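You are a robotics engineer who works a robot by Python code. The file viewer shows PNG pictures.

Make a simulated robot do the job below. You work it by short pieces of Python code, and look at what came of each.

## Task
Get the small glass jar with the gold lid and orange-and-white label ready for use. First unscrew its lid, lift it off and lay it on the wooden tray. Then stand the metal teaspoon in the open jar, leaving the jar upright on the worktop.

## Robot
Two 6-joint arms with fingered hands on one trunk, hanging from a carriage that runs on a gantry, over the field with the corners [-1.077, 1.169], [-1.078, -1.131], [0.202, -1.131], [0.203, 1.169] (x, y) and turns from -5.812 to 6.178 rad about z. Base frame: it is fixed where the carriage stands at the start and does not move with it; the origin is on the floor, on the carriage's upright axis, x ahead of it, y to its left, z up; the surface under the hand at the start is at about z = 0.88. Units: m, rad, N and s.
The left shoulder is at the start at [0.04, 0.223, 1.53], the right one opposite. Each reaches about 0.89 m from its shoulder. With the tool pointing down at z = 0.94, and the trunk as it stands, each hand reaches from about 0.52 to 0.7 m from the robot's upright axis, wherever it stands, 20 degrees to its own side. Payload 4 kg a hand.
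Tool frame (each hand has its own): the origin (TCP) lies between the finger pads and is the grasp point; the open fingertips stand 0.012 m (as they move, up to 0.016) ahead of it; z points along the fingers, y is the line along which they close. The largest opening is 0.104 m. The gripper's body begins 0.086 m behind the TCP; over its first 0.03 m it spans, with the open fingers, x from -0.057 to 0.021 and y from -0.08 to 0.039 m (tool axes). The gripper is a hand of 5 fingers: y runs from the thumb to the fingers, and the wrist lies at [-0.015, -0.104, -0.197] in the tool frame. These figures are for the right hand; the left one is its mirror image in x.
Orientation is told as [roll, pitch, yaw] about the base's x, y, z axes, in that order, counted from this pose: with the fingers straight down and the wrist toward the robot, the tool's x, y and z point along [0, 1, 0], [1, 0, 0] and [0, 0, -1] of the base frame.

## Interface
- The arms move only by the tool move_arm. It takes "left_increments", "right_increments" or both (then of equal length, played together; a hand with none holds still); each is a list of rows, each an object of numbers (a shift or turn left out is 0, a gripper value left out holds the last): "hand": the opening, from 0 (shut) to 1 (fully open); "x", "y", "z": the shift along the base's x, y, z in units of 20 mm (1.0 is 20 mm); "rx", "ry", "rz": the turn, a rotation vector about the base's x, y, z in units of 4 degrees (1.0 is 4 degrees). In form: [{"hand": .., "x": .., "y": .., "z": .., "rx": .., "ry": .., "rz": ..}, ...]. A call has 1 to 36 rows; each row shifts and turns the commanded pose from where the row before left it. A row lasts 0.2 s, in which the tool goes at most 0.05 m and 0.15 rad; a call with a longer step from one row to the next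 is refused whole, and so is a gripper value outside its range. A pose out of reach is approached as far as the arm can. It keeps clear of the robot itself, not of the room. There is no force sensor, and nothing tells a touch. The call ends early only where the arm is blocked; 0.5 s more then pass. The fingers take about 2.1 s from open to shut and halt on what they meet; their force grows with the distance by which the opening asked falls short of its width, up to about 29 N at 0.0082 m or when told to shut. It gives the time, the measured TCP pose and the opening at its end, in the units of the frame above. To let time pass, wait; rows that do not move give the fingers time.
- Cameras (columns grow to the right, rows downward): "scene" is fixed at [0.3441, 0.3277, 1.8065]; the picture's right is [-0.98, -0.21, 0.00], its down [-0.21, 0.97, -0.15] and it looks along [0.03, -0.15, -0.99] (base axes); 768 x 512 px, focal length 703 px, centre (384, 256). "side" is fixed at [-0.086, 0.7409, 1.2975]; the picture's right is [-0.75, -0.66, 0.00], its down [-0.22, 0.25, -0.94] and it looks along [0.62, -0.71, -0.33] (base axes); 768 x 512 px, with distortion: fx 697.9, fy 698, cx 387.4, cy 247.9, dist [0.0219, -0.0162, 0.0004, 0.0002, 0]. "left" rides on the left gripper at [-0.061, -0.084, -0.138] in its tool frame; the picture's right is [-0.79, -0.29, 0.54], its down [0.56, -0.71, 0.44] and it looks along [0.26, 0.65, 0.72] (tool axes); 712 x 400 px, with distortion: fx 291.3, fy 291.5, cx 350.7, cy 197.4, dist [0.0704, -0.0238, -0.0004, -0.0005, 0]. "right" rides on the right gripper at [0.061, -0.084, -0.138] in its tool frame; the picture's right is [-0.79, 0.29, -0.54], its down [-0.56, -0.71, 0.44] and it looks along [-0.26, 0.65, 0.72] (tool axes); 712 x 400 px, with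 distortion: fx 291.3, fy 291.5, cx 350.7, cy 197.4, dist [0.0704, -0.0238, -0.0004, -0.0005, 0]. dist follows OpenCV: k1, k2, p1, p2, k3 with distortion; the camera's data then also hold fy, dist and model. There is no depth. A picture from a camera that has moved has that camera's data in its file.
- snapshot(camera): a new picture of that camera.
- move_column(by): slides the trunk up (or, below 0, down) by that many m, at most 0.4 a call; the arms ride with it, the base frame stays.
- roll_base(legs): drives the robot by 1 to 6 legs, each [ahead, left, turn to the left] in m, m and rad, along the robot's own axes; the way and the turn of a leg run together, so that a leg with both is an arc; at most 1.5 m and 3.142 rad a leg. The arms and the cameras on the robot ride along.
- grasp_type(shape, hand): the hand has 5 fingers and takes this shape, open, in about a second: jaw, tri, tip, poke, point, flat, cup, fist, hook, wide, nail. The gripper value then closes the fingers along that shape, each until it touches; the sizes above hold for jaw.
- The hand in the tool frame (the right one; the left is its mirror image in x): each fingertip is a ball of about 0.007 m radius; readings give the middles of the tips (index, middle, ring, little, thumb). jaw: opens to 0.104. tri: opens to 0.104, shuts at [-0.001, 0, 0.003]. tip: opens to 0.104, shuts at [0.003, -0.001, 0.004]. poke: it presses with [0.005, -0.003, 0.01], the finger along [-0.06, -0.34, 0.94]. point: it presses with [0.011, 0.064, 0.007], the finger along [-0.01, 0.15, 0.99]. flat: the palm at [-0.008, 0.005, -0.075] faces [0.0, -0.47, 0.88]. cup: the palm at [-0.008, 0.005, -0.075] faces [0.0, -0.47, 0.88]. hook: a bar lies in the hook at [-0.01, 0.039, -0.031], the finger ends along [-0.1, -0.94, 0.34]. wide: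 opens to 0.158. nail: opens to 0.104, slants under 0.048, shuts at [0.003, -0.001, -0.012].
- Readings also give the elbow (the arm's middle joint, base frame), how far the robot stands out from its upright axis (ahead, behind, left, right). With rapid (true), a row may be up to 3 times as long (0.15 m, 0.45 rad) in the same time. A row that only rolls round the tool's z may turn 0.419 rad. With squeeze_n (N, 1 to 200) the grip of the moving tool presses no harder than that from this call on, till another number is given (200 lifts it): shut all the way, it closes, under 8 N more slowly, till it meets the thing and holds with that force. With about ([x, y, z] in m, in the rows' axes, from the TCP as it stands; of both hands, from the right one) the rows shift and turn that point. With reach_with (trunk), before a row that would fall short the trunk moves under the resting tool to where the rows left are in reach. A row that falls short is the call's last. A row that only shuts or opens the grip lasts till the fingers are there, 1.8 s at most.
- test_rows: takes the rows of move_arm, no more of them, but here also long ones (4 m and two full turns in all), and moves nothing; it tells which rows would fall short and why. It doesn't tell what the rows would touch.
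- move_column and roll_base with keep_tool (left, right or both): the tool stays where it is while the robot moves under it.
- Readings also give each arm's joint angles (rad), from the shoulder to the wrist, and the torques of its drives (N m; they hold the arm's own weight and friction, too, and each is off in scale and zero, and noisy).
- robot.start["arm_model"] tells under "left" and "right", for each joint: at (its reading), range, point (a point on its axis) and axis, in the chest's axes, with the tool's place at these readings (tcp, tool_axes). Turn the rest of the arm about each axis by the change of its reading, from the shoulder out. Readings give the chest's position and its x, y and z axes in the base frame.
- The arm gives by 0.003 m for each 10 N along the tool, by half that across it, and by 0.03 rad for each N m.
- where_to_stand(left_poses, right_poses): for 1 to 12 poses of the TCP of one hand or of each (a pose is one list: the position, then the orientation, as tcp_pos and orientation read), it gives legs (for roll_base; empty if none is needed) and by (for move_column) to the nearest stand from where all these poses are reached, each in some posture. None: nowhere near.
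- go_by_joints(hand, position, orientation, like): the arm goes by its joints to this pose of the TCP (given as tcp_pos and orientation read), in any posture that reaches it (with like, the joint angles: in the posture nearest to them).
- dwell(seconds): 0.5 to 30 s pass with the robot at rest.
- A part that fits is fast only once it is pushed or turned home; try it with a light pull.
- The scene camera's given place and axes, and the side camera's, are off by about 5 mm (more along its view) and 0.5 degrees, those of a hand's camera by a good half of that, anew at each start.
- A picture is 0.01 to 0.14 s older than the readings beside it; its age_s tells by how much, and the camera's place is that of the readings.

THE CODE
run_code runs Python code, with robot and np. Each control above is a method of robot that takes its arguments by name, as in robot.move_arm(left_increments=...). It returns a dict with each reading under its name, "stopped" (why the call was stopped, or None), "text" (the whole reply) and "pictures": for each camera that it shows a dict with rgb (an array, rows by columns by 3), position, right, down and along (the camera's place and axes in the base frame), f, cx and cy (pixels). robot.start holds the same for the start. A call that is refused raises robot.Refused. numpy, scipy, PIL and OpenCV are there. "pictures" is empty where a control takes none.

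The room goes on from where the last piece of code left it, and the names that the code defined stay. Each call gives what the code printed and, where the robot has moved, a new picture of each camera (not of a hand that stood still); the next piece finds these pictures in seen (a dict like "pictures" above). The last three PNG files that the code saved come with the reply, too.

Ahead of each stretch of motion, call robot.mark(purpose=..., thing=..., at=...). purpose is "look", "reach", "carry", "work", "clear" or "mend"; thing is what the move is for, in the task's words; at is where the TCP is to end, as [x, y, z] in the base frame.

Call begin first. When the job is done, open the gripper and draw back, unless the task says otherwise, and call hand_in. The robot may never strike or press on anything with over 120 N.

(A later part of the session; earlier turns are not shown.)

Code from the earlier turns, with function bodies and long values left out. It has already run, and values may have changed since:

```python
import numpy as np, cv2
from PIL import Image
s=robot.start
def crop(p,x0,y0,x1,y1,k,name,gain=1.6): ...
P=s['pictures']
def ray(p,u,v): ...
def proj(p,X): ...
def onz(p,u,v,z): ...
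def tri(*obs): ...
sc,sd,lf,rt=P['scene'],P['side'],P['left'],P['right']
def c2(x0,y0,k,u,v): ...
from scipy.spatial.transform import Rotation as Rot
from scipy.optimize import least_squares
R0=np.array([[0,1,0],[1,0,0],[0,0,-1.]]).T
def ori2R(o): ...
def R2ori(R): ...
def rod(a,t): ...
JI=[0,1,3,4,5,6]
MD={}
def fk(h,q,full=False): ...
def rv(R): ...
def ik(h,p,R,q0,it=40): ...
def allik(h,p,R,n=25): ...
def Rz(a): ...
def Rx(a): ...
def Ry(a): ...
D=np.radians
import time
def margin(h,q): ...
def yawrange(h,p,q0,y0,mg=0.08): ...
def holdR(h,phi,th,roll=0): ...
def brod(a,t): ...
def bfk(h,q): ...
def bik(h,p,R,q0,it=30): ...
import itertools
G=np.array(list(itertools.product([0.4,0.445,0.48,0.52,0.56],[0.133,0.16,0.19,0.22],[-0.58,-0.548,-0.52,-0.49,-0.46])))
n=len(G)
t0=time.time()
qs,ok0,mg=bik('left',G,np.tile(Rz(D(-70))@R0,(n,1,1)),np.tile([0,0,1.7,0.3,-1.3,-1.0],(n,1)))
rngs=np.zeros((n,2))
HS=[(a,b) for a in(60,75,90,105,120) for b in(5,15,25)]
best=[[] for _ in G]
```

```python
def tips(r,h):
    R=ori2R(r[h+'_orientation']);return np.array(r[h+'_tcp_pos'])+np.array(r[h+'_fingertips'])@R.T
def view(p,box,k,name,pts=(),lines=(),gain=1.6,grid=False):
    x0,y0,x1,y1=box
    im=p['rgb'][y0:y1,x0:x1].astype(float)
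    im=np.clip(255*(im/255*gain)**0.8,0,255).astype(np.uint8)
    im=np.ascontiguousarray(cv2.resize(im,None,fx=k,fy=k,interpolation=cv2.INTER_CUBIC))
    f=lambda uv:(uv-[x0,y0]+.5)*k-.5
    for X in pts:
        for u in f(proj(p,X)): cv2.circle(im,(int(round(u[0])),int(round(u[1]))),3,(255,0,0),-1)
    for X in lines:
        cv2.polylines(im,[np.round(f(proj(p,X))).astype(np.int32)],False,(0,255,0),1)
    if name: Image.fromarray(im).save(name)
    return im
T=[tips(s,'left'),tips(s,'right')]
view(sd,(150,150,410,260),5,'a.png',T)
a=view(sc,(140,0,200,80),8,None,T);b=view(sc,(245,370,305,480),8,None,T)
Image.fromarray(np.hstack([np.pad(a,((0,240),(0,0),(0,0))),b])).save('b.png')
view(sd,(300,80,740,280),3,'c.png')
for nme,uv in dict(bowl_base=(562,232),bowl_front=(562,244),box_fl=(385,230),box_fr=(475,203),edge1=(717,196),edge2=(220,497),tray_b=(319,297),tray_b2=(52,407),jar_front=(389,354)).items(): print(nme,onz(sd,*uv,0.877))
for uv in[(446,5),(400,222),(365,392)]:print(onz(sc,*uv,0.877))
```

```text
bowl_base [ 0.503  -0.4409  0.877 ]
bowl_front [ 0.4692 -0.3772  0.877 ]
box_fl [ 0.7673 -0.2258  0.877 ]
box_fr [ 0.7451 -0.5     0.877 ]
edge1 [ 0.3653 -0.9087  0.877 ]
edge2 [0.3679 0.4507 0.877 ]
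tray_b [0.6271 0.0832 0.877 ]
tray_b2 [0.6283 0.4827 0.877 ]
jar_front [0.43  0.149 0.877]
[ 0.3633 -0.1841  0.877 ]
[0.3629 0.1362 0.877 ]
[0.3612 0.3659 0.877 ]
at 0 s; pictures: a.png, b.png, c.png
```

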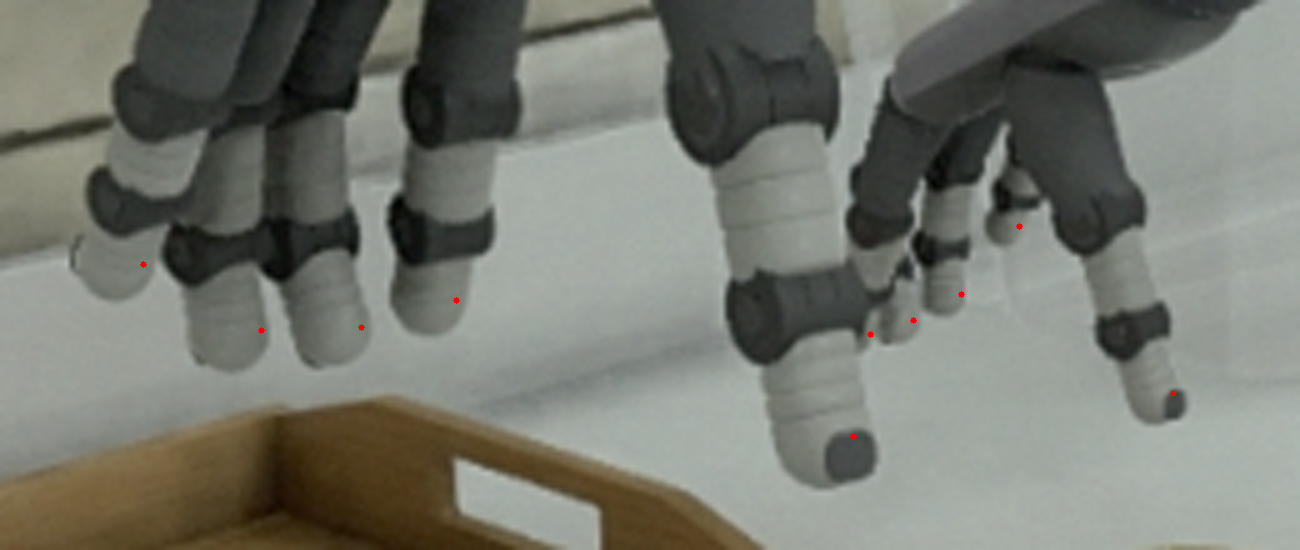

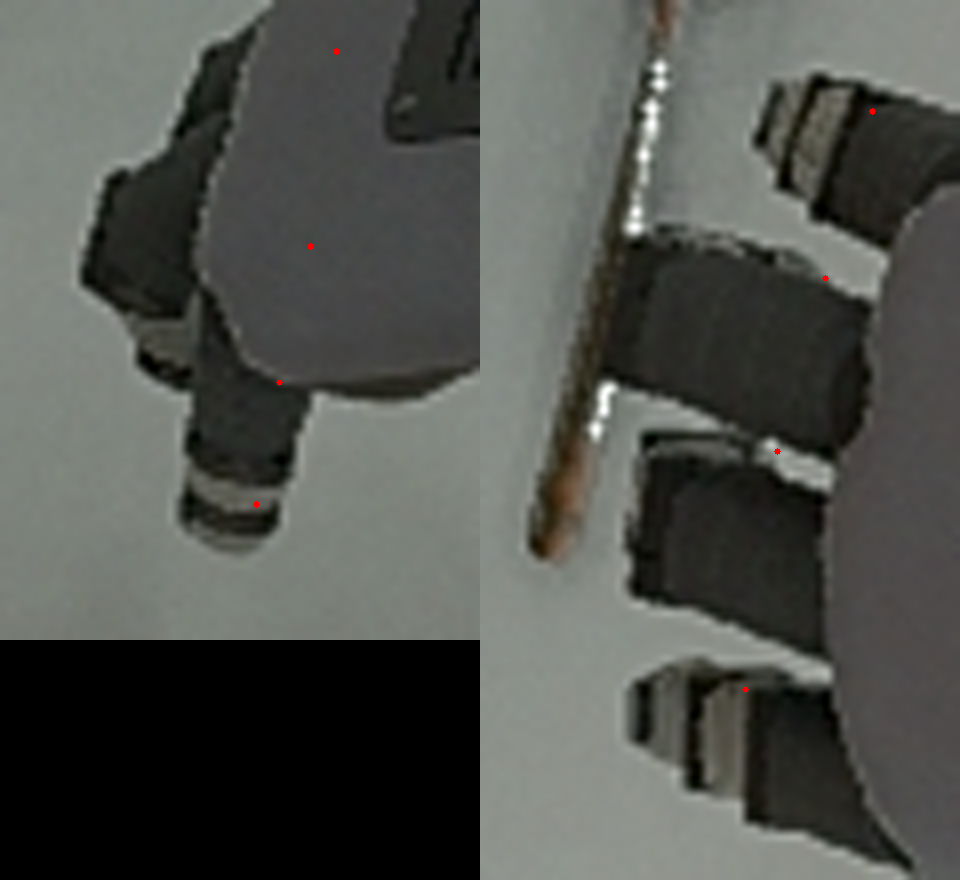

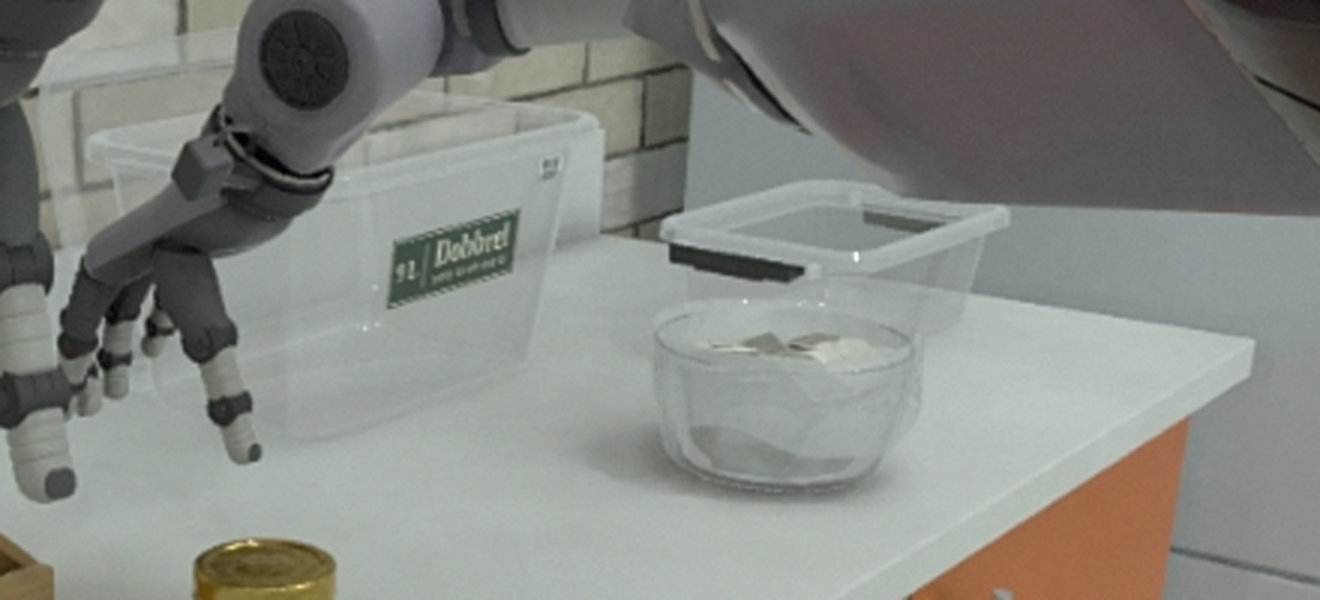

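```python
def tile(items,name,k=10,r=20,gain=2.0,cols=3):
    ims=[]
    for p,u,v in items:
        H,W=p['rgb'].shape[:2]
        x0=int(np.clip(u-r,0,W-2*r));y0=int(np.clip(v-r,0,H-2*r))
        im=view(p,(x0,y0,x0+2*r,y0+2*r),k,None,gain=gain)
        for g in range(2*r):
            if (x0+g)%5==0:
                xx=int((g+.5)*k);cv2.line(im,(xx,0),(xx,6),(255,255,0),1)
                if (x0+g)%10==0: cv2.putText(im,str(x0+g),(xx-12,18),0,0.4,(255,255,0),1)
            if (y0+g)%5==0:
                yy=int((g+.5)*k);cv2.line(im,(0,yy),(6,yy),(255,255,0),1)
                if (y0+g)%10==0: cv2.putText(im,str(y0+g),(8,yy+4),0,0.4,(255,255,0),1)
        ims.append(im);print(len(ims)-1,'origin',x0,y0)
    while len(ims)%cols: ims.append(ims[0]*0)
    Image.fromarray(np.vstack([np.hstack(ims[i:i+cols]) for i in range(0,len(ims),cols)])).save(name)
tile([(sc,210,142),(sd,312,283),(lf,545,42),(rt,208,225),(sc,132,434),(sd,50,383),(lf,335,195),(sc,20,100),(rt,330,57)],'a.png',k=8,r=25)
tile([(sd,225,238),(lf,300,112),(rt,300,375),(lf,395,380),(rt,368,185),(lf,325,195)],'b.png',k=8,r=25)
print(proj(rt,T[1]),proj(lf,T[0]))
```

```text
0 origin 185 117
1 origin 287 258
2 origin 520 17
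3 origin 183 200
4 origin 107 409
5 origin 25 358
6 origin 310 170
7 origin 0 75
8 origin 305 32
0 origin 200 213
1 origin 275 87
2 origin 275 350
3 origin 370 350
4 origin 343 160
5 origin 300 170
[[355.1345 181.7423]
 [377.5469 196.3973]
 [402.9155 210.7818]
 [445.4827 222.4492]
 [304.1775 372.7929]] [[344.8941 183.4241]
 [323.0788 198.8592]
 [298.1676 211.5309]
 [255.331  225.376 ]
 [396.6772 372.4095]]
at 0 s; pictures: a.png, b.png
```

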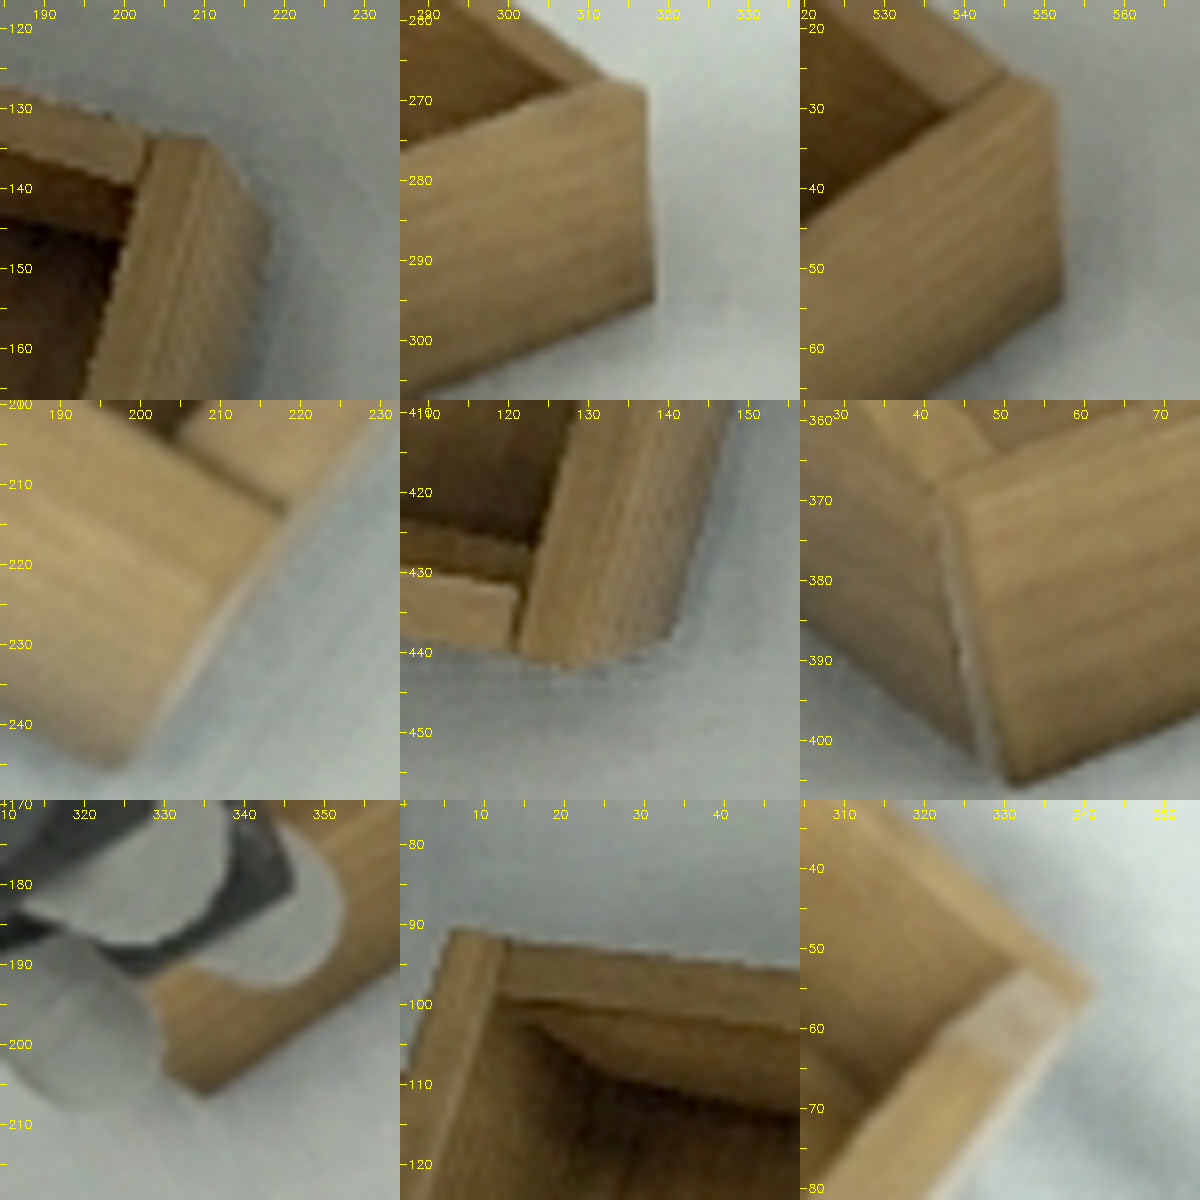

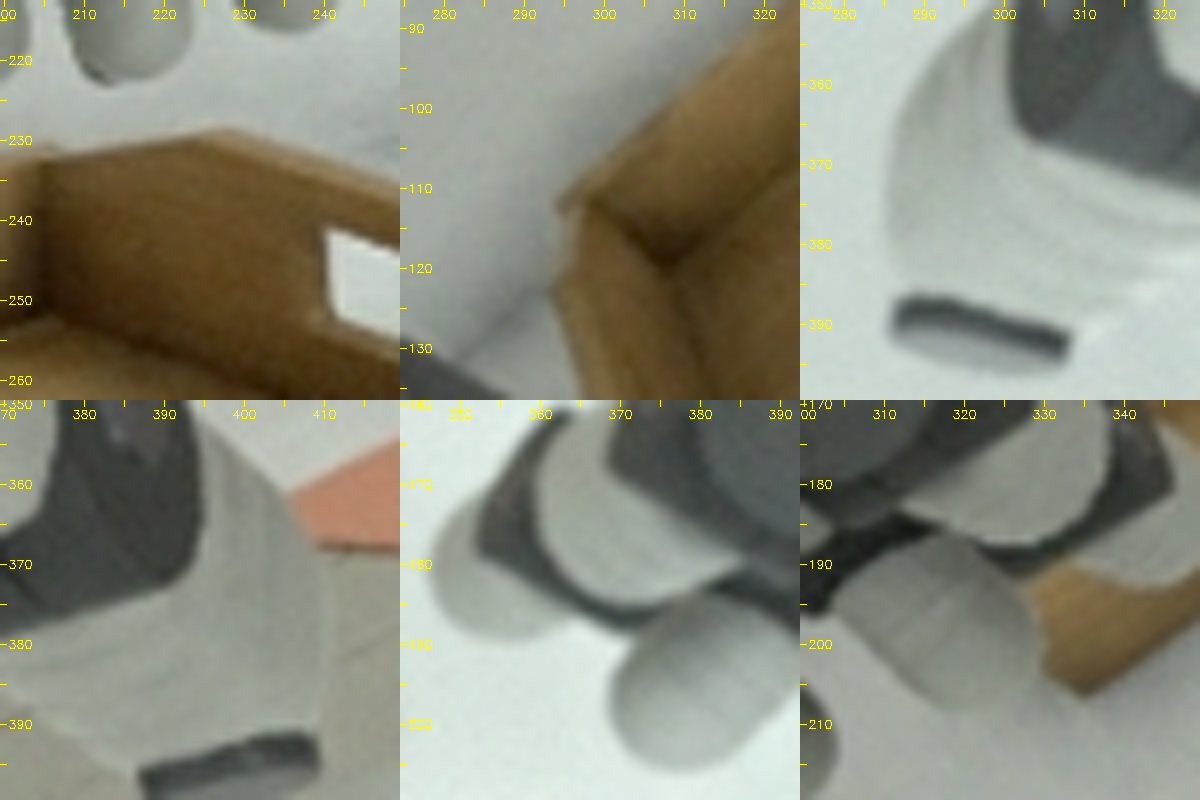

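```python
def adj(p,x):
    # x: shift (camera axes), rotation (camera axes)
    C=np.stack([p['right'],p['down'],p['along']],1);C2=C@Rot.from_rotvec(x[3:]).as_matrix()
    q=dict(p);q['position']=np.array(p['position'])+C@x[:3];q['right'],q['down'],q['along']=C2.T;return q
CN=['scene','side','left','right']
OBS=[] # (cam name, picture, point name or xyz, uv, sigma)
def add(nm,sig=0.8,**kw):
    for c,uv in kw.items():OBS.append((c,P[c],nm,np.array(uv,float),sig))
add('A',scene=(218.3,144.5),side=(318.2,295),left=(552.3,54),right=(197,246))
add('A1',1.2,scene=(209.5,133.5),side=(317,268.7),left=(551,28))
add('A2',scene=(201.5,139.8),side=(307,268),left=(538,30.7),right=(204.3,204.3))
add('B',scene=(140,438),side=(51.7,406.3),left=(335,206.7))
add('C',1.2,scene=(6,90.5),right=(341.5,55),side=(203,230.5))
add('lid',1.0,scene=c2(280,140,8,443,385),side=c2(330,240,8,465,222),left=c2(570,40,6,505,245))
add('send',scene=c2(220,320,8,265,958),side=c2(135,365,8,92,630),left=c2(360,195,10,150,712))
add('stip',scene=c2(220,320,8,462,97),side=c2(135,365,8,985,137),left=c2(360,195,10,962,163))
add('sneck',1.0,scene=c2(220,320,8,400,378),side=c2(135,365,8,712,252),left=c2(360,195,10,680,345))
for i,uv in enumerate([(428,299),(329,328),(227,333),(114,262),(824,440)]):add(T[0][i],1.3,side=c2(150,150,5,*uv))
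for i,uv in [(1,(897,321)),(2,(944,294)),(3,(1005,226)),(4,(1154,396))]:add(T[1][i],1.0,side=c2(150,150,5,*uv))
add(T[1][0],1.2,scene=c2(140,0,8,234,510))
add(T[0][0],1.5,left=(343,183.5));add(T[0][1],1.5,left=(320,198.7))
add(T[1][0],1.5,right=(355.5,180.5));add(T[1][1],1.5,right=(377.5,196.7))
def bundle():
    names=sorted({o[2] for o in OBS if isinstance(o[2],str)})
    X0=[tri(*[(o[1],*o[3]) for o in OBS if isinstance(o[2],str) and o[2]==n])[0] for n in names]
    pr=np.concatenate([np.array([.003,.003,.005,.006,.006,.006])*k for k in(1,1,.55,.55)])
    def f(x):
        r=[x[:24]/pr]
        for c,p,nm,uv,sg in OBS:
            i=CN.index(c);X=x[24+3*names.index(nm):][:3] if isinstance(nm,str) else nm
            r.append((proj(adj(p,x[6*i:6*i+6]),X)[0]-uv)/sg)
        return np.concatenate(r)
    o=least_squares(f,np.r_[np.zeros(24),np.ravel(X0)],loss='soft_l1',f_scale=2,x_scale=0.003)
    cov=np.linalg.inv(o.jac.T@o.jac);sdv=np.sqrt(np.diag(cov))
    CAL={c:o.x[6*i:6*i+6] for i,c in enumerate(CN)}
    PT={n:o.x[24+3*i:][:3] for i,n in enumerate(names)}
    for i,n in enumerate(names):print(n,PT[n],sdv[24+3*i:][:3])
    for c in CN:print(c,CAL[c])
    print('res',np.round(o.fun[24:],1))
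    return CAL,PT
CAL,PT=bundle()
def cal(pics): return {c:adj(p,CAL[c]) for c,p in pics.items()}
Q=cal(P)
def circ(c,r,z,n=60):
    a=np.linspace(0,2*np.pi,n);return np.c_[c[0]+r*np.cos(a),c[1]+r*np.sin(a),np.full(n,z)]
L=PT['lid'];zt=(PT['A'][2]+PT['B'][2])/2
ls=[circ(L,0.029,L[2]),circ(L,0.029,L[2]-0.014),circ(L,0.035,zt+0.078),circ(L,0.035,zt+0.008),circ(L,0.031,zt)]
view(Q['scene'],(280,140,400,260),7,'a.png',lines=ls);view(Q['side'],(330,240,450,370),7,'b.png',lines=ls);view(Q['left'],(570,40,712,200),6,'c.png',lines=ls)
```

```text
A [0.624  0.0805 0.8807] [0.0012 0.001  0.0016]
A1 [0.6264 0.079  0.9216] [0.0021 0.0017 0.0024]
A2 [0.6342 0.0906 0.9242] [0.0012 0.0009 0.0014]
B [0.624  0.4786 0.8803] [0.0019 0.0011 0.002 ]
C [0.9036 0.0809 0.9227] [0.003  0.0015 0.0024]
lid [0.4417 0.1284 0.9858] [0.0014 0.0015 0.0018]
send [0.4828 0.4493 0.8818] [0.0015 0.001  0.0018]
sneck [0.4826 0.3551 0.8918] [0.0015 0.0011 0.0019]
stip [0.4837 0.3096 0.8894] [0.0014 0.001  0.0017]
scene [ 0.0018 -0.0013  0.0011  0.0029  0.0032 -0.0079]
side [ 0.0027 -0.0002  0.003  -0.0001  0.0025  0.0026]
left [ 0.0009  0.0001  0.0022  0.0002  0.0027 -0.0016]
right [-0.0001  0.0002 -0.0001  0.     -0.0004 -0.0002]
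res [ 0.1  0.4 -0.2  0.2  0.3 -0.4  0.1 -0.1  0.2  0.1 -0.3  0.3  0.  -0.3
 -0.4  0.3  0.3  0.4  0.2 -0.4 -0.1 -0.1  0.  -0.2 -0.2 -0.2  0.3  0.4
 -0.7  0.3 -0.3 -0.   1.3  0.1  0.9 -0.9  1.4 -0.3 -1.2  0.1  0.1  0.1
  0.1  0.1 -0.2 -0.2 -0.  -0.2 -1.5 -0.5  1.5  0.7 -0.2 -0.4  0.2  0.
 -0.5  0.4  0.   0.4  0.5  0.2  0.7 -0.2 -0.3  0.6  0.2 -0.4 -0.6 -0.1
 -0.3  0.1 -0.8 -0.1  0.2 -0.5  0.2  0.3 -0.2 -0.2  0.5  0.  -0.   0.7
  0.2 -0.3]
at 0 s; pictures: a.png, b.png, c.png
```

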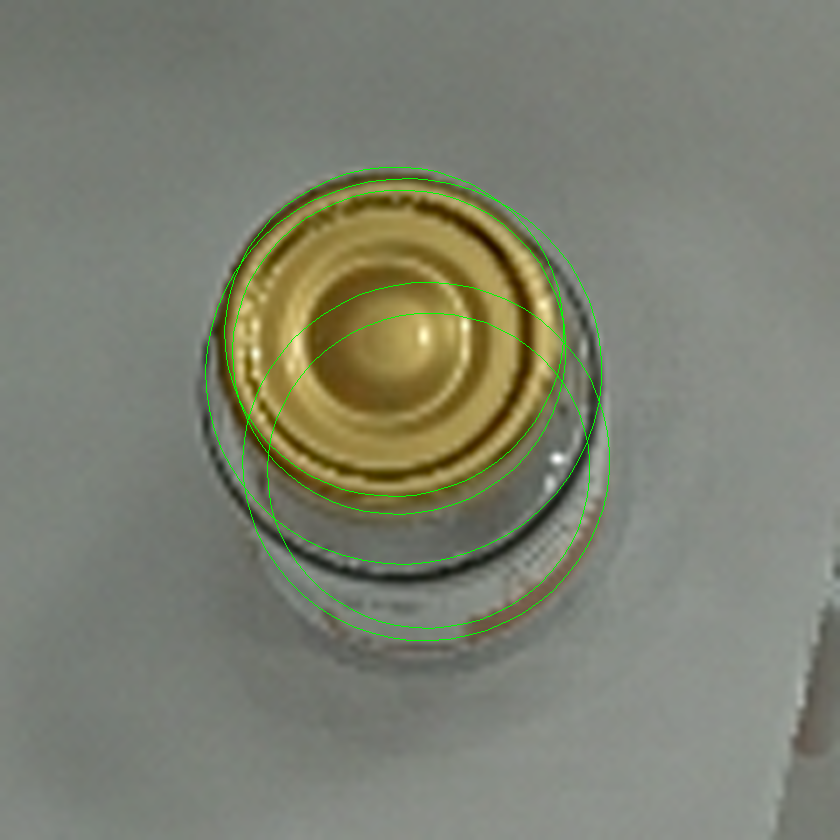

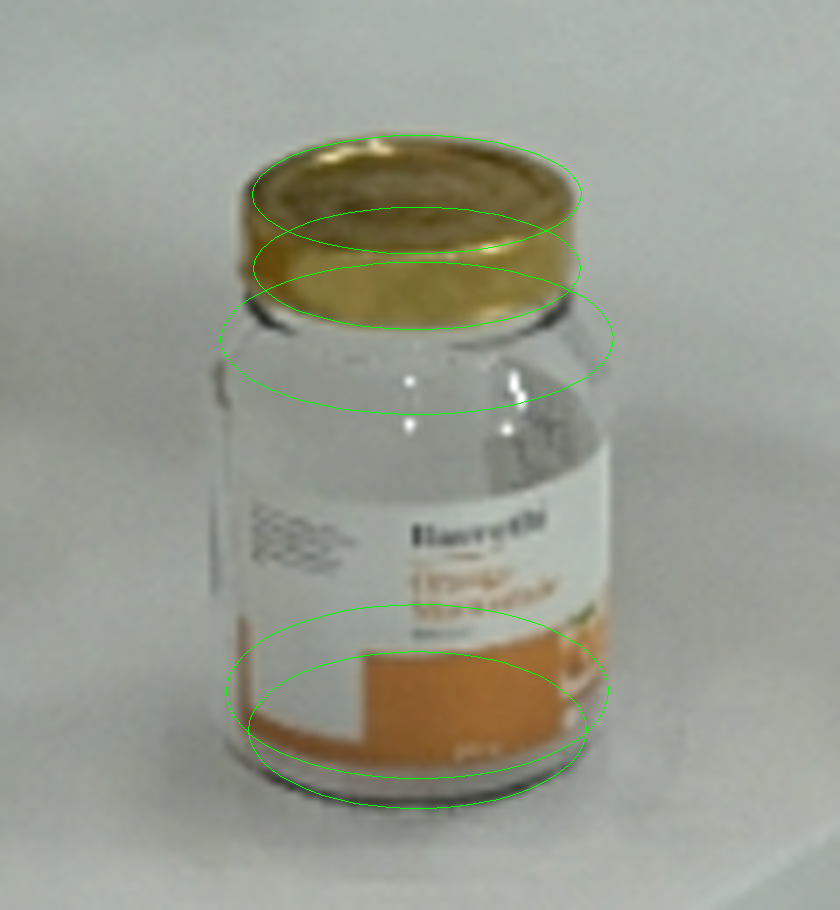

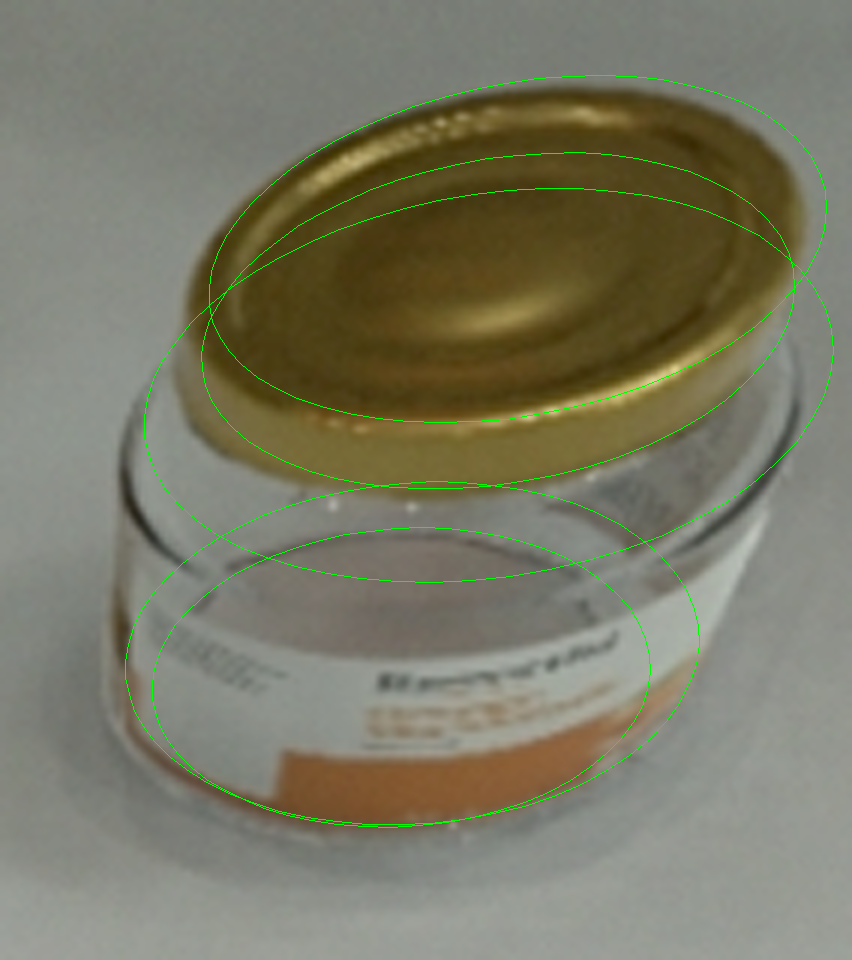

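```python
for i,o in enumerate(OBS):
    if o[0]=='left' and isinstance(o[2],str) and o[2]=='lid':OBS[i]=(o[0],o[1],o[2],np.array(c2(570,40,6,482,253)),1.0)
CAL,PT=bundle();Q=cal(P)
JAR=PT['lid'].copy()
def sweep(h,p,ys,q):
    for y in ys:
        q,ok=ik(h,p,Rz(D(y))@R0,q)
        pp,RR,pts,axs=fk(h,q,True)
        J=np.r_[np.cross(axs,pp-pts).T,0.3*axs.T]
        print(y,ok,np.round(q,2),'smin %.3f'%np.linalg.svd(J)[1][-1],'elb',np.round(pts[2],2))
for g in([0.485,0.16,-0.542],[0.50,0.175,-0.53]):
    g=np.array(g);print(g)
    sweep('left',g,range(30,-200,-15),np.array([0,-0.3,1.7,0.,-1.1,0.]))
    for phi in(65,75,85,95):
      for th in(10,15,20):
        S=allik('right',g-[0,0,0.046],holdR('right',D(phi),D(th)),6);print(phi,th,[np.round(q,2).tolist() for q in S])
```

```text
A [0.6239 0.0804 0.8809] [0.0012 0.0009 0.0016]
A1 [0.6263 0.0789 0.9218] [0.002  0.0017 0.0024]
A2 [0.634  0.0905 0.9244] [0.0012 0.0009 0.0014]
B [0.6238 0.4786 0.8806] [0.0019 0.0011 0.002 ]
C [0.9034 0.0809 0.9228] [0.003  0.0015 0.0024]
lid [0.4421 0.1295 0.9857] [0.0013 0.0014 0.0017]
send [0.4826 0.4493 0.882 ] [0.0015 0.001  0.0018]
sneck [0.4825 0.3551 0.8918] [0.0015 0.0011 0.0019]
stip [0.4836 0.3096 0.8895] [0.0014 0.001  0.0017]
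scene [ 0.0016 -0.0008  0.0012  0.0033  0.0034 -0.0077]
side [ 0.0025 -0.0001  0.0034  0.      0.0026  0.0029]
left [ 0.0011 -0.      0.0011 -0.0002  0.0019 -0.0015]
right [-0.0001  0.0002 -0.0001  0.     -0.0003 -0.0003]
res [ 0.1  0.3 -0.   0.1  0.  -0.3  0.1 -0.   0.2 -0.1 -0.1  0.2 -0.1 -0.2
 -0.3  0.1  0.5  0.2 -0.1 -0.2 -0.1 -0.   0.1 -0.1 -0.3 -0.2  0.4  0.3
 -0.7  0.2 -0.3 -0.1  1.3  0.1  0.3 -0.3  0.6 -0.  -0.5 -0.   0.2  0.2
  0.1  0.1 -0.2 -0.4  0.1 -0.2 -1.4 -0.5  1.3  0.7 -0.1 -0.4  0.3  0.1
 -0.6  0.3  0.   0.4  0.5  0.1  0.7 -0.2 -0.3  0.6  0.3 -0.4 -0.6 -0.1
 -0.3  0.1 -0.8 -0.1  0.3 -0.5  0.2  0.2 -0.2 -0.1  0.6  0.1 -0.1  0.6
  0.2 -0.4]
[ 0.485  0.16  -0.542]
30 True [ 0.02 -0.4   1.46 -0.81 -0.96  0.71] smin 0.105 elb [ 0.08  0.09 -0.32]
15 True [ 0.   -0.36  1.54 -0.57 -0.93  0.34] smin 0.108 elb [ 0.07  0.1  -0.32]
0 True [ 0.   -0.31  1.61 -0.3  -0.96 -0.01] smin 0.120 elb [ 0.07  0.12 -0.33]
-15 True [ 0.02 -0.24  1.65 -0.05 -1.05 -0.32] smin 0.133 elb [ 0.08  0.14 -0.33]
-30 True [ 0.06 -0.16  1.65  0.18 -1.16 -0.59] smin 0.138 elb [ 0.09  0.17 -0.34]
-45 True [ 0.11 -0.1   1.62  0.37 -1.28 -0.82] smin 0.139 elb [ 0.11  0.19 -0.34]
-60 True [ 0.18 -0.05  1.56  0.51 -1.4  -1.05] smin 0.140 elb [ 0.13  0.21 -0.33]
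-75 True [ 0.26 -0.02  1.46  0.6  -1.53 -1.27] smin 0.134 elb [ 0.16  0.22 -0.32]
-90 True [ 0.35 -0.02  1.34  0.63 -1.66 -1.5 ] smin 0.119 elb [ 0.19  0.22 -0.31]
-105 True [ 0.44 -0.03  1.2   0.61 -1.78 -1.73] smin 0.102 elb [ 0.21  0.21 -0.3 ]
-120 True [ 0.53 -0.06  1.04  0.53 -1.86 -1.97] smin 0.085 elb [ 0.24  0.2  -0.28]
-135 True [ 0.62 -0.1   0.87  0.42 -1.91 -2.22] smin 0.067 elb [ 0.26  0.19 -0.26]
-150 True [ 0.7  -0.14  0.7   0.28 -1.93 -2.47] smin 0.051 elb [ 0.28  0.18 -0.24]
-165 True [ 0.77 -0.18  0.54  0.13 -1.91 -2.71] smin 0.037 elb [ 0.3   0.16 -0.22]
-180 True [ 0.8  -0.22  0.43 -0.03 -1.89 -2.93] smin 0.029 elb [ 0.3   0.15 -0.21]
-195 False [ 0.77 -0.26  0.44 -0.2  -1.89 -3.  ] smin 0.034 elb [ 0.29  0.13 -0.22]
65 10 []
65 15 []
65 20 [[0.16, -0.35, 0.75, 2.31, -0.36, -1.45]]
75 10 []
75 15 [[0.3, -0.29, 0.53, 2.16, -0.56, -1.26]]
75 20 [[0.18, -0.36, 0.83, 1.72, -0.41, -0.91]]
85 10 []
85 15 []
85 20 [[0.27, -0.33, 0.74, 1.55, -0.54, -0.77]]
95 10 []
95 15 []
95 20 []
[ 0.5    0.175 -0.53 ]
30 True [ 0.07 -0.36  1.47 -0.75 -1.01  0.68] smin 0.110 elb [ 0.09  0.1  -0.32]
15 True [ 0.05 -0.33  1.55 -0.52 -0.98  0.33] smin 0.114 elb [ 0.09  0.11 -0.32]
0 True [ 0.05 -0.27  1.61 -0.26 -1.01 -0.01] smin 0.125 elb [ 0.09  0.13 -0.33]
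-15 True [ 0.07 -0.19  1.65 -0.01 -1.09 -0.31] smin 0.136 elb [ 0.09  0.16 -0.33]
-30 True [ 0.1  -0.12  1.65  0.21 -1.19 -0.57] smin 0.139 elb [ 0.1   0.18 -0.34]
-45 True [ 0.15 -0.05  1.61  0.4  -1.3  -0.81] smin 0.140 elb [ 0.12  0.2  -0.33]
-60 True [ 0.22 -0.01  1.54  0.55 -1.43 -1.03] smin 0.140 elb [ 0.15  0.22 -0.33]
-75 True [ 0.3   0.01  1.44  0.63 -1.55 -1.26] smin 0.130 elb [ 0.17  0.23 -0.32]
-90 True [ 0.39  0.01  1.31  0.66 -1.68 -1.49] smin 0.113 elb [ 0.2   0.23 -0.31]
-105 True [ 0.49 -0.    1.16  0.64 -1.79 -1.73] smin 0.096 elb [ 0.23  0.22 -0.29]
-120 True [ 0.58 -0.03  0.99  0.56 -1.87 -1.98] smin 0.078 elb [ 0.26  0.21 -0.27]
-135 True [ 0.68 -0.07  0.81  0.44 -1.92 -2.24] smin 0.059 elb [ 0.28  0.2  -0.25]
-150 True [ 0.77 -0.11  0.61  0.3  -1.92 -2.49] smin 0.041 elb [ 0.3   0.19 -0.22]
-165 True [ 0.86 -0.15  0.42  0.15 -1.88 -2.73] smin 0.022 elb [ 0.32  0.17 -0.2 ]
-180 True [ 0.91 -0.19  0.27 -0.   -1.82 -2.95] smin 0.009 elb [ 0.33  0.16 -0.18]
-195 False [ 0.85 -0.24  0.35 -0.18 -1.86 -3.  ] smin 0.023 elb [ 0.31  0.14 -0.2 ]
65 10 []
65 15 []
65 20 [[0.21, -0.37, 0.69, 2.38, -0.35, -1.52]]
75 10 []
75 15 []
75 20 [[0.23, -0.38, 0.79, 1.7, -0.38, -0.9]]
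85 10 []
85 15 []
85 20 [[0.32, -0.35, 0.69, 1.54, -0.52, -0.76]]
95 10 []
95 15 []
95 20 []
at 0 s; pictures: none, as the robot has not moved
```

```python
def smin(h,q):
    pp,RR,pts,axs=fk(h,q,True);J=np.r_[np.cross(axs,pp-pts).T,0.3*axs.T];return np.linalg.svd(J)[1][-1],np.linalg.det(J)
g=np.array([0.475,0.15,-0.542]);CH=np.array([JAR[0],JAR[1],0.984])-g;print('chest',CH)
q0=np.array(s['right_joint angles'])[JI];print(smin('right',q0))
for phi,th in[(70,15),(75,15),(80,15),(85,15),(80,18),(90,18)]:
    R=holdR('right',D(phi),D(th));u=np.array([np.cos(D(phi)),np.sin(D(phi)),0])
    for back,up in[(0,0),(0.04,0.005),(0.085,0.025)]:
        p=np.array([JAR[0],JAR[1],0.94+up])-u*back-CH
        print(phi,th,back,[(np.round(q,2).tolist(),np.round(smin('right',q),4).tolist()) for q in allik('right',p,R,12)])
R=holdR('right',D(80),D(15));u=np.array([np.cos(D(80)),np.sin(D(80)),0])
q1,ok=ik('right',np.array([JAR[0],JAR[1],0.965])-u*0.085-CH,R,[0.1,-0.3,1.0,1.9,-0.45,-1.0])
for t in np.linspace(0,1,11):
    q=q0+(q1-q0)*t;p,RR=fk('right',q);print(round(t,1),p+CH,RR[:,2],RR[:,1],np.round(smin('right',q),4))
```

```text
chest [-0.0329 -0.0205  1.526 ]
(np.float64(0.07675233481121639), np.float64(0.0006684036424088182))
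70 15 0 [([0.16, -0.32, 0.75, 2.13, -0.48, -1.22], [0.0215, -0.0002])]
70 15 0.04 [([0.01, -0.31, 1.04, 1.81, -0.46, -0.88], [0.0315, -0.0004])]
70 15 0.085 [([-0.08, -0.35, 0.89, -0.98, 0.56, 1.8], [0.0636, 0.0007]), ([-0.13, -0.3, 1.32, 1.51, -0.49, -0.56], [0.0439, -0.0005])]
75 15 0 [([0.18, -0.31, 0.77, 1.94, -0.51, -1.04], [0.0233, -0.0003])]
75 15 0.04 [([0.12, -0.36, 0.56, -0.86, 0.63, 1.64], [0.0492, 0.0005]), ([0.05, -0.29, 1.02, 1.68, -0.52, -0.76], [0.0363, -0.0004])]
75 15 0.085 [([-0.08, -0.27, 1.29, 1.45, -0.56, -0.49], [0.0502, -0.0006]), ([-0.03, -0.3, 0.84, -1.09, 0.61, 1.92], [0.0635, 0.0007])]
80 15 0 []
80 15 0.04 [([0.17, -0.33, 0.49, -0.97, 0.68, 1.73], [0.0447, 0.0005]), ([0.1, -0.27, 0.98, 1.61, -0.59, -0.7], [0.0396, -0.0005])]
80 15 0.085 [([-0.02, -0.24, 1.24, 1.43, -0.64, -0.45], [0.0551, -0.0007]), ([0.03, -0.26, 0.77, -1.17, 0.67, 2.0], [0.063, 0.0008])]
85 15 0 [([0.28, -0.28, 0.68, 1.75, -0.63, -0.88], [0.0226, -0.0003])]
85 15 0.04 [([0.16, -0.25, 0.92, 1.57, -0.67, -0.67], [0.0404, -0.0005])]
85 15 0.085 [([0.1, -0.22, 0.69, -1.24, 0.74, 2.06], [0.0608, 0.0008]), ([0.05, -0.21, 1.17, 1.42, -0.72, -0.44], [0.0578, -0.0007])]
80 18 0 [([0.26, -0.39, 0.33, -0.84, 0.62, 1.54], [0.0301, 0.0003])]
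80 18 0.04 [([0.07, -0.3, 1.05, 1.45, -0.56, -0.59], [0.0436, -0.0005])]
80 18 0.085 [([-0.03, -0.26, 1.29, 1.29, -0.63, -0.38], [0.0588, -0.0007])]
90 18 0 [([0.28, -0.29, 0.73, 1.53, -0.66, -0.74], [0.0288, -0.0004])]
90 18 0.04 [([0.2, -0.25, 0.91, 1.42, -0.71, -0.58], [0.0447, -0.0006]), ([0.28, -0.27, 0.38, -1.19, 0.74, 1.87], [0.0369, 0.0005])]
90 18 0.085 [([0.16, -0.19, 0.66, -1.36, 0.77, 2.14], [0.0593, 0.0008]), ([0.11, -0.2, 1.14, 1.32, -0.78, -0.39], [0.0626, -0.0008])]
0.0 [ 0.5897 -0.0139  0.9773] [ 0.0007 -0.0007 -1.    ] [ 1.     -0.0002  0.0007] [0.0768 0.0007]
0.1 [ 0.6026 -0.0256  0.9714] [ 0.1497  0.0504 -0.9875] [ 0.9789 -0.148   0.1408] [0.0739 0.0006]
0.2 [ 0.6111 -0.0328  0.9708] [ 0.3009  0.1122 -0.947 ] [ 0.9285 -0.2611  0.264 ] [0.0621 0.0005]
0.3 [ 0.6138 -0.0345  0.9742] [ 0.4366  0.1913 -0.8791] [ 0.8688 -0.3435  0.3567] [0.0465 0.0004]
0.4 [ 0.6096 -0.0305  0.9794] [ 0.5401  0.2913 -0.7895] [ 0.8185 -0.3999  0.4124] [0.0305 0.0003]
0.5 [ 0.5976 -0.0212  0.9846] [ 0.598   0.4109 -0.6881] [ 0.7923 -0.4327  0.4302] [0.0149 0.0002]
0.6 [ 0.5776 -0.008   0.9877] [ 0.6025  0.5428 -0.5852] [ 0.7974 -0.4407  0.4122] [ 0. -0.]
0.7 [0.5498 0.0073 0.9877] [ 0.5524  0.6753 -0.4888] [ 0.8327 -0.4204  0.3603] [ 0.0143 -0.0002]
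0.8 [0.5147 0.0227 0.9838] [ 0.4539  0.7947 -0.403 ] [ 0.8883 -0.3679  0.2751] [ 0.0281 -0.0003]
0.9 [0.4734 0.036  0.976 ] [ 0.3199  0.889  -0.3275] [ 0.9464 -0.2834  0.1552] [ 0.0416 -0.0005]
1.0 [0.4274 0.0458 0.965 ] [ 0.1677  0.9513 -0.2588] [ 0.9848 -0.1736  0.    ] [ 0.0551 -0.0007]
at 0 s; pictures: none, as the robot has not moved
```

```python
def pose(p,R): return [float(v) for v in p]+[float(v) for v in R2ori(R)]
for lo,hi in[(-165,0),(-135,0),(-120,-20)]:
  for phi,th in[(75,15),(80,18)]:
    lp=[pose([JAR[0],JAR[1],0.987],Rz(D(y))@R0) for y in np.linspace(lo,hi,6)]
    rp=[pose([JAR[0],JAR[1]+0.003,0.940],holdR('right',D(phi),D(th)))]
    r=robot.where_to_stand(left_poses=lp,right_poses=rp);print(lo,hi,phi,th,r['text'])
def mkrows(p0,Ra,way):
    # way: list of (p,R,hand or None) absolute, one per row
    rows=[];p=np.array(p0,float);R=Ra
    for w in way:
        d=(np.array(w[0])-p)/0.02;a=np.degrees(rv(w[1]@R.T))/4
        row=dict(x=d[0],y=d[1],z=d[2],rx=a[0],ry=a[1],rz=a[2])
        if len(w)>2 and w[2] is not None: row['hand']=w[2]
        rows.append({k:round(float(v),5) for k,v in row.items()});p=np.array(w[0],float);R=w[1]
    return rows
pl=np.array(s['left_tcp_pos']);Rl=ori2R(s['left_orientation'])
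way=[(pl+(np.array([0.475,0.15,0.995])-pl)*t,Rz(D(-70*t))@R0) for t in np.linspace(0,1,5)[1:]]+[([0.475,0.15,0.995],Rz(D(y))@R0) for y in range(-80,-200,-10)]
print(robot.test_rows(left_increments=mkrows(pl,Rl,way))['text'])
way=way[:4]+[([0.475,0.15,0.995],Rz(D(y))@R0) for y in range(-60,60,10)]
print(robot.test_rows(left_increments=mkrows(pl,Rl,way))['text'])
```

```text
-165 0 75 15 legs: None
by: None
-165 0 80 18 legs: None
by: None
-135 0 75 15 legs: None
by: None
-135 0 80 18 legs: None
by: None
-120 -20 75 15 legs: None
by: None
-120 -20 80 18 legs: None
by: None
left hand would fall short: row 16 (row 16: joint 5, 6 at its end (1 is at the shoulder); short by 0.0 m and 0.105 rad; no clear posture reaches the last pose from here; it does with the tool turned by [-0.436, -0.297, 0.0] rad about the base axes; with reach_with the robot looks for a place from which the rows are in reach)
left fingertips at the last pose, as now bent (base frame): [[0.42, 0.17, 0.993], [0.416, 0.149, 0.992], [0.412, 0.129, 0.996], [0.412, 0.104, 1.014], [0.534, 0.139, 0.993]]
left hand would fall short: row 9, 10, 11, 12, 13, 14, 15, 16 (row 9: the arm would meet the robot's body; short by 0.0 m and 0.175 rad; no clear posture reaches the last pose from here; it does with the tool turned by [-0.209, 0.175, 0.0] rad about the base axes; with reach_with the robot looks for a place from which the rows are in reach)
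left fingertips at the last pose, as now bent (base frame): [[0.521, 0.186, 0.993], [0.506, 0.201, 0.992], [0.49, 0.214, 0.996], [0.469, 0.226, 1.014], [0.438, 0.104, 0.993]]
at 0 s; pictures: scene, side
```

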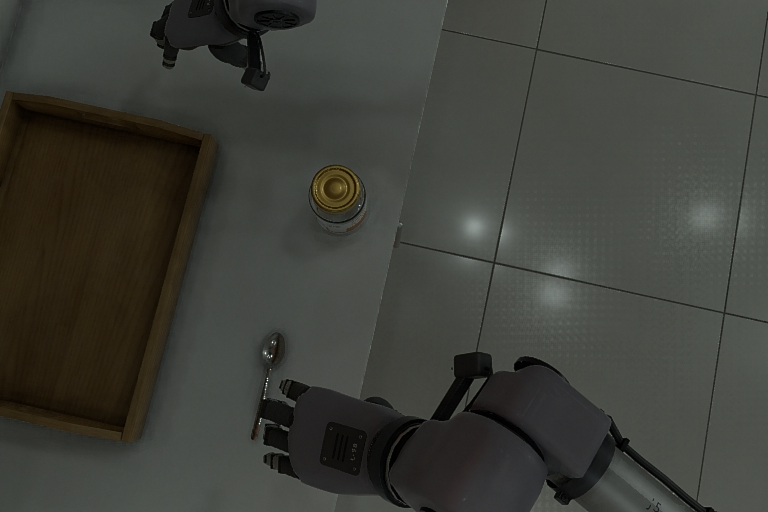

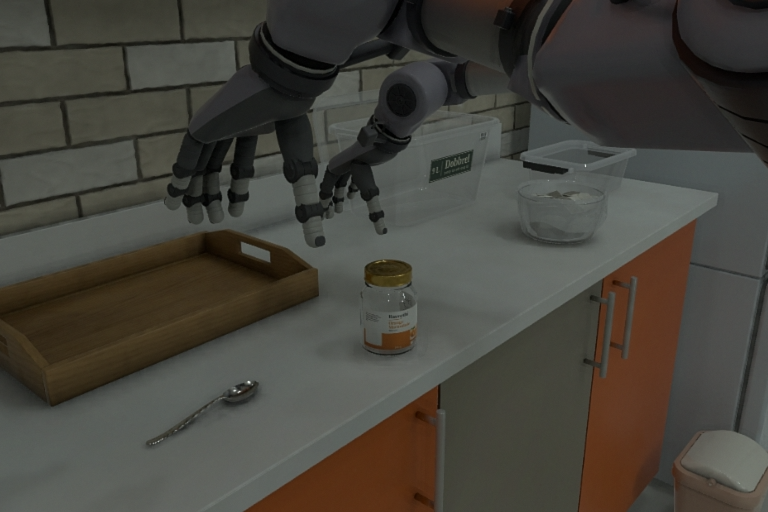

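```python
import re
CH0=np.array([0,0,1.5305])
ql=np.array(s['left_joint angles'])[JI]
def jway(h,qs,ch=CH0): 
    out=[]
    for q in qs:
        p,R=fk(h,q);out.append((p+ch,R))
    return out
for q1 in(-0.2,0,0.15,0.3,0.45,0.6):
  for q4 in (0.9,1.6):
    qa=np.array([q1,0.1,q4,0.3,-1.2,0.0]);q2s=np.linspace(0.0,-0.4,21)
    qs=[ql+(qa-ql)*t for t in np.linspace(0,1,11)[1:]]+[np.r_[q1,b,qa[2:]] for b in q2s]
    t=robot.test_rows(left_increments=mkrows(pl,Rl,jway('left',qs)))['text'].split('\n')[0]
    m=re.search(r'\(row (\d+): ([^;]*);',t)
    print(q1,q4,(round(q2s[int(m.group(1))-11],2),m.group(1),m.group(2)) if m else t)
```

```text
-0.2 0.9 (np.float64(-0.22), '22', "the arm would meet the robot's body")
-0.2 1.6 (np.float64(-0.22), '22', "the arm would meet the robot's body")
0 0.9 (np.float64(-0.22), '22', "the arm would meet the robot's body")
0 1.6 (np.float64(-0.22), '22', "the arm would meet the robot's body")
0.15 0.9 (np.float64(-0.22), '22', "the arm would meet the robot's body")
0.15 1.6 (np.float64(-0.22), '22', "the arm would meet the robot's body")
0.3 0.9 (np.float64(-0.2), '21', "the arm would meet the robot's body")
0.3 1.6 (np.float64(-0.22), '22', "the arm would meet the robot's body")
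0.45 0.9 (np.float64(-0.22), '22', 'the arm would meet the other arm')
0.45 1.6 (np.float64(-0.26), '24', "the arm would meet the robot's body")
0.6 0.9 (np.float64(-0.26), '24', 'the arm would meet the other arm')
0.6 1.6 (np.float64(-0.32), '27', "the arm would meet the robot's body")
at 0 s; pictures: scene, side
```

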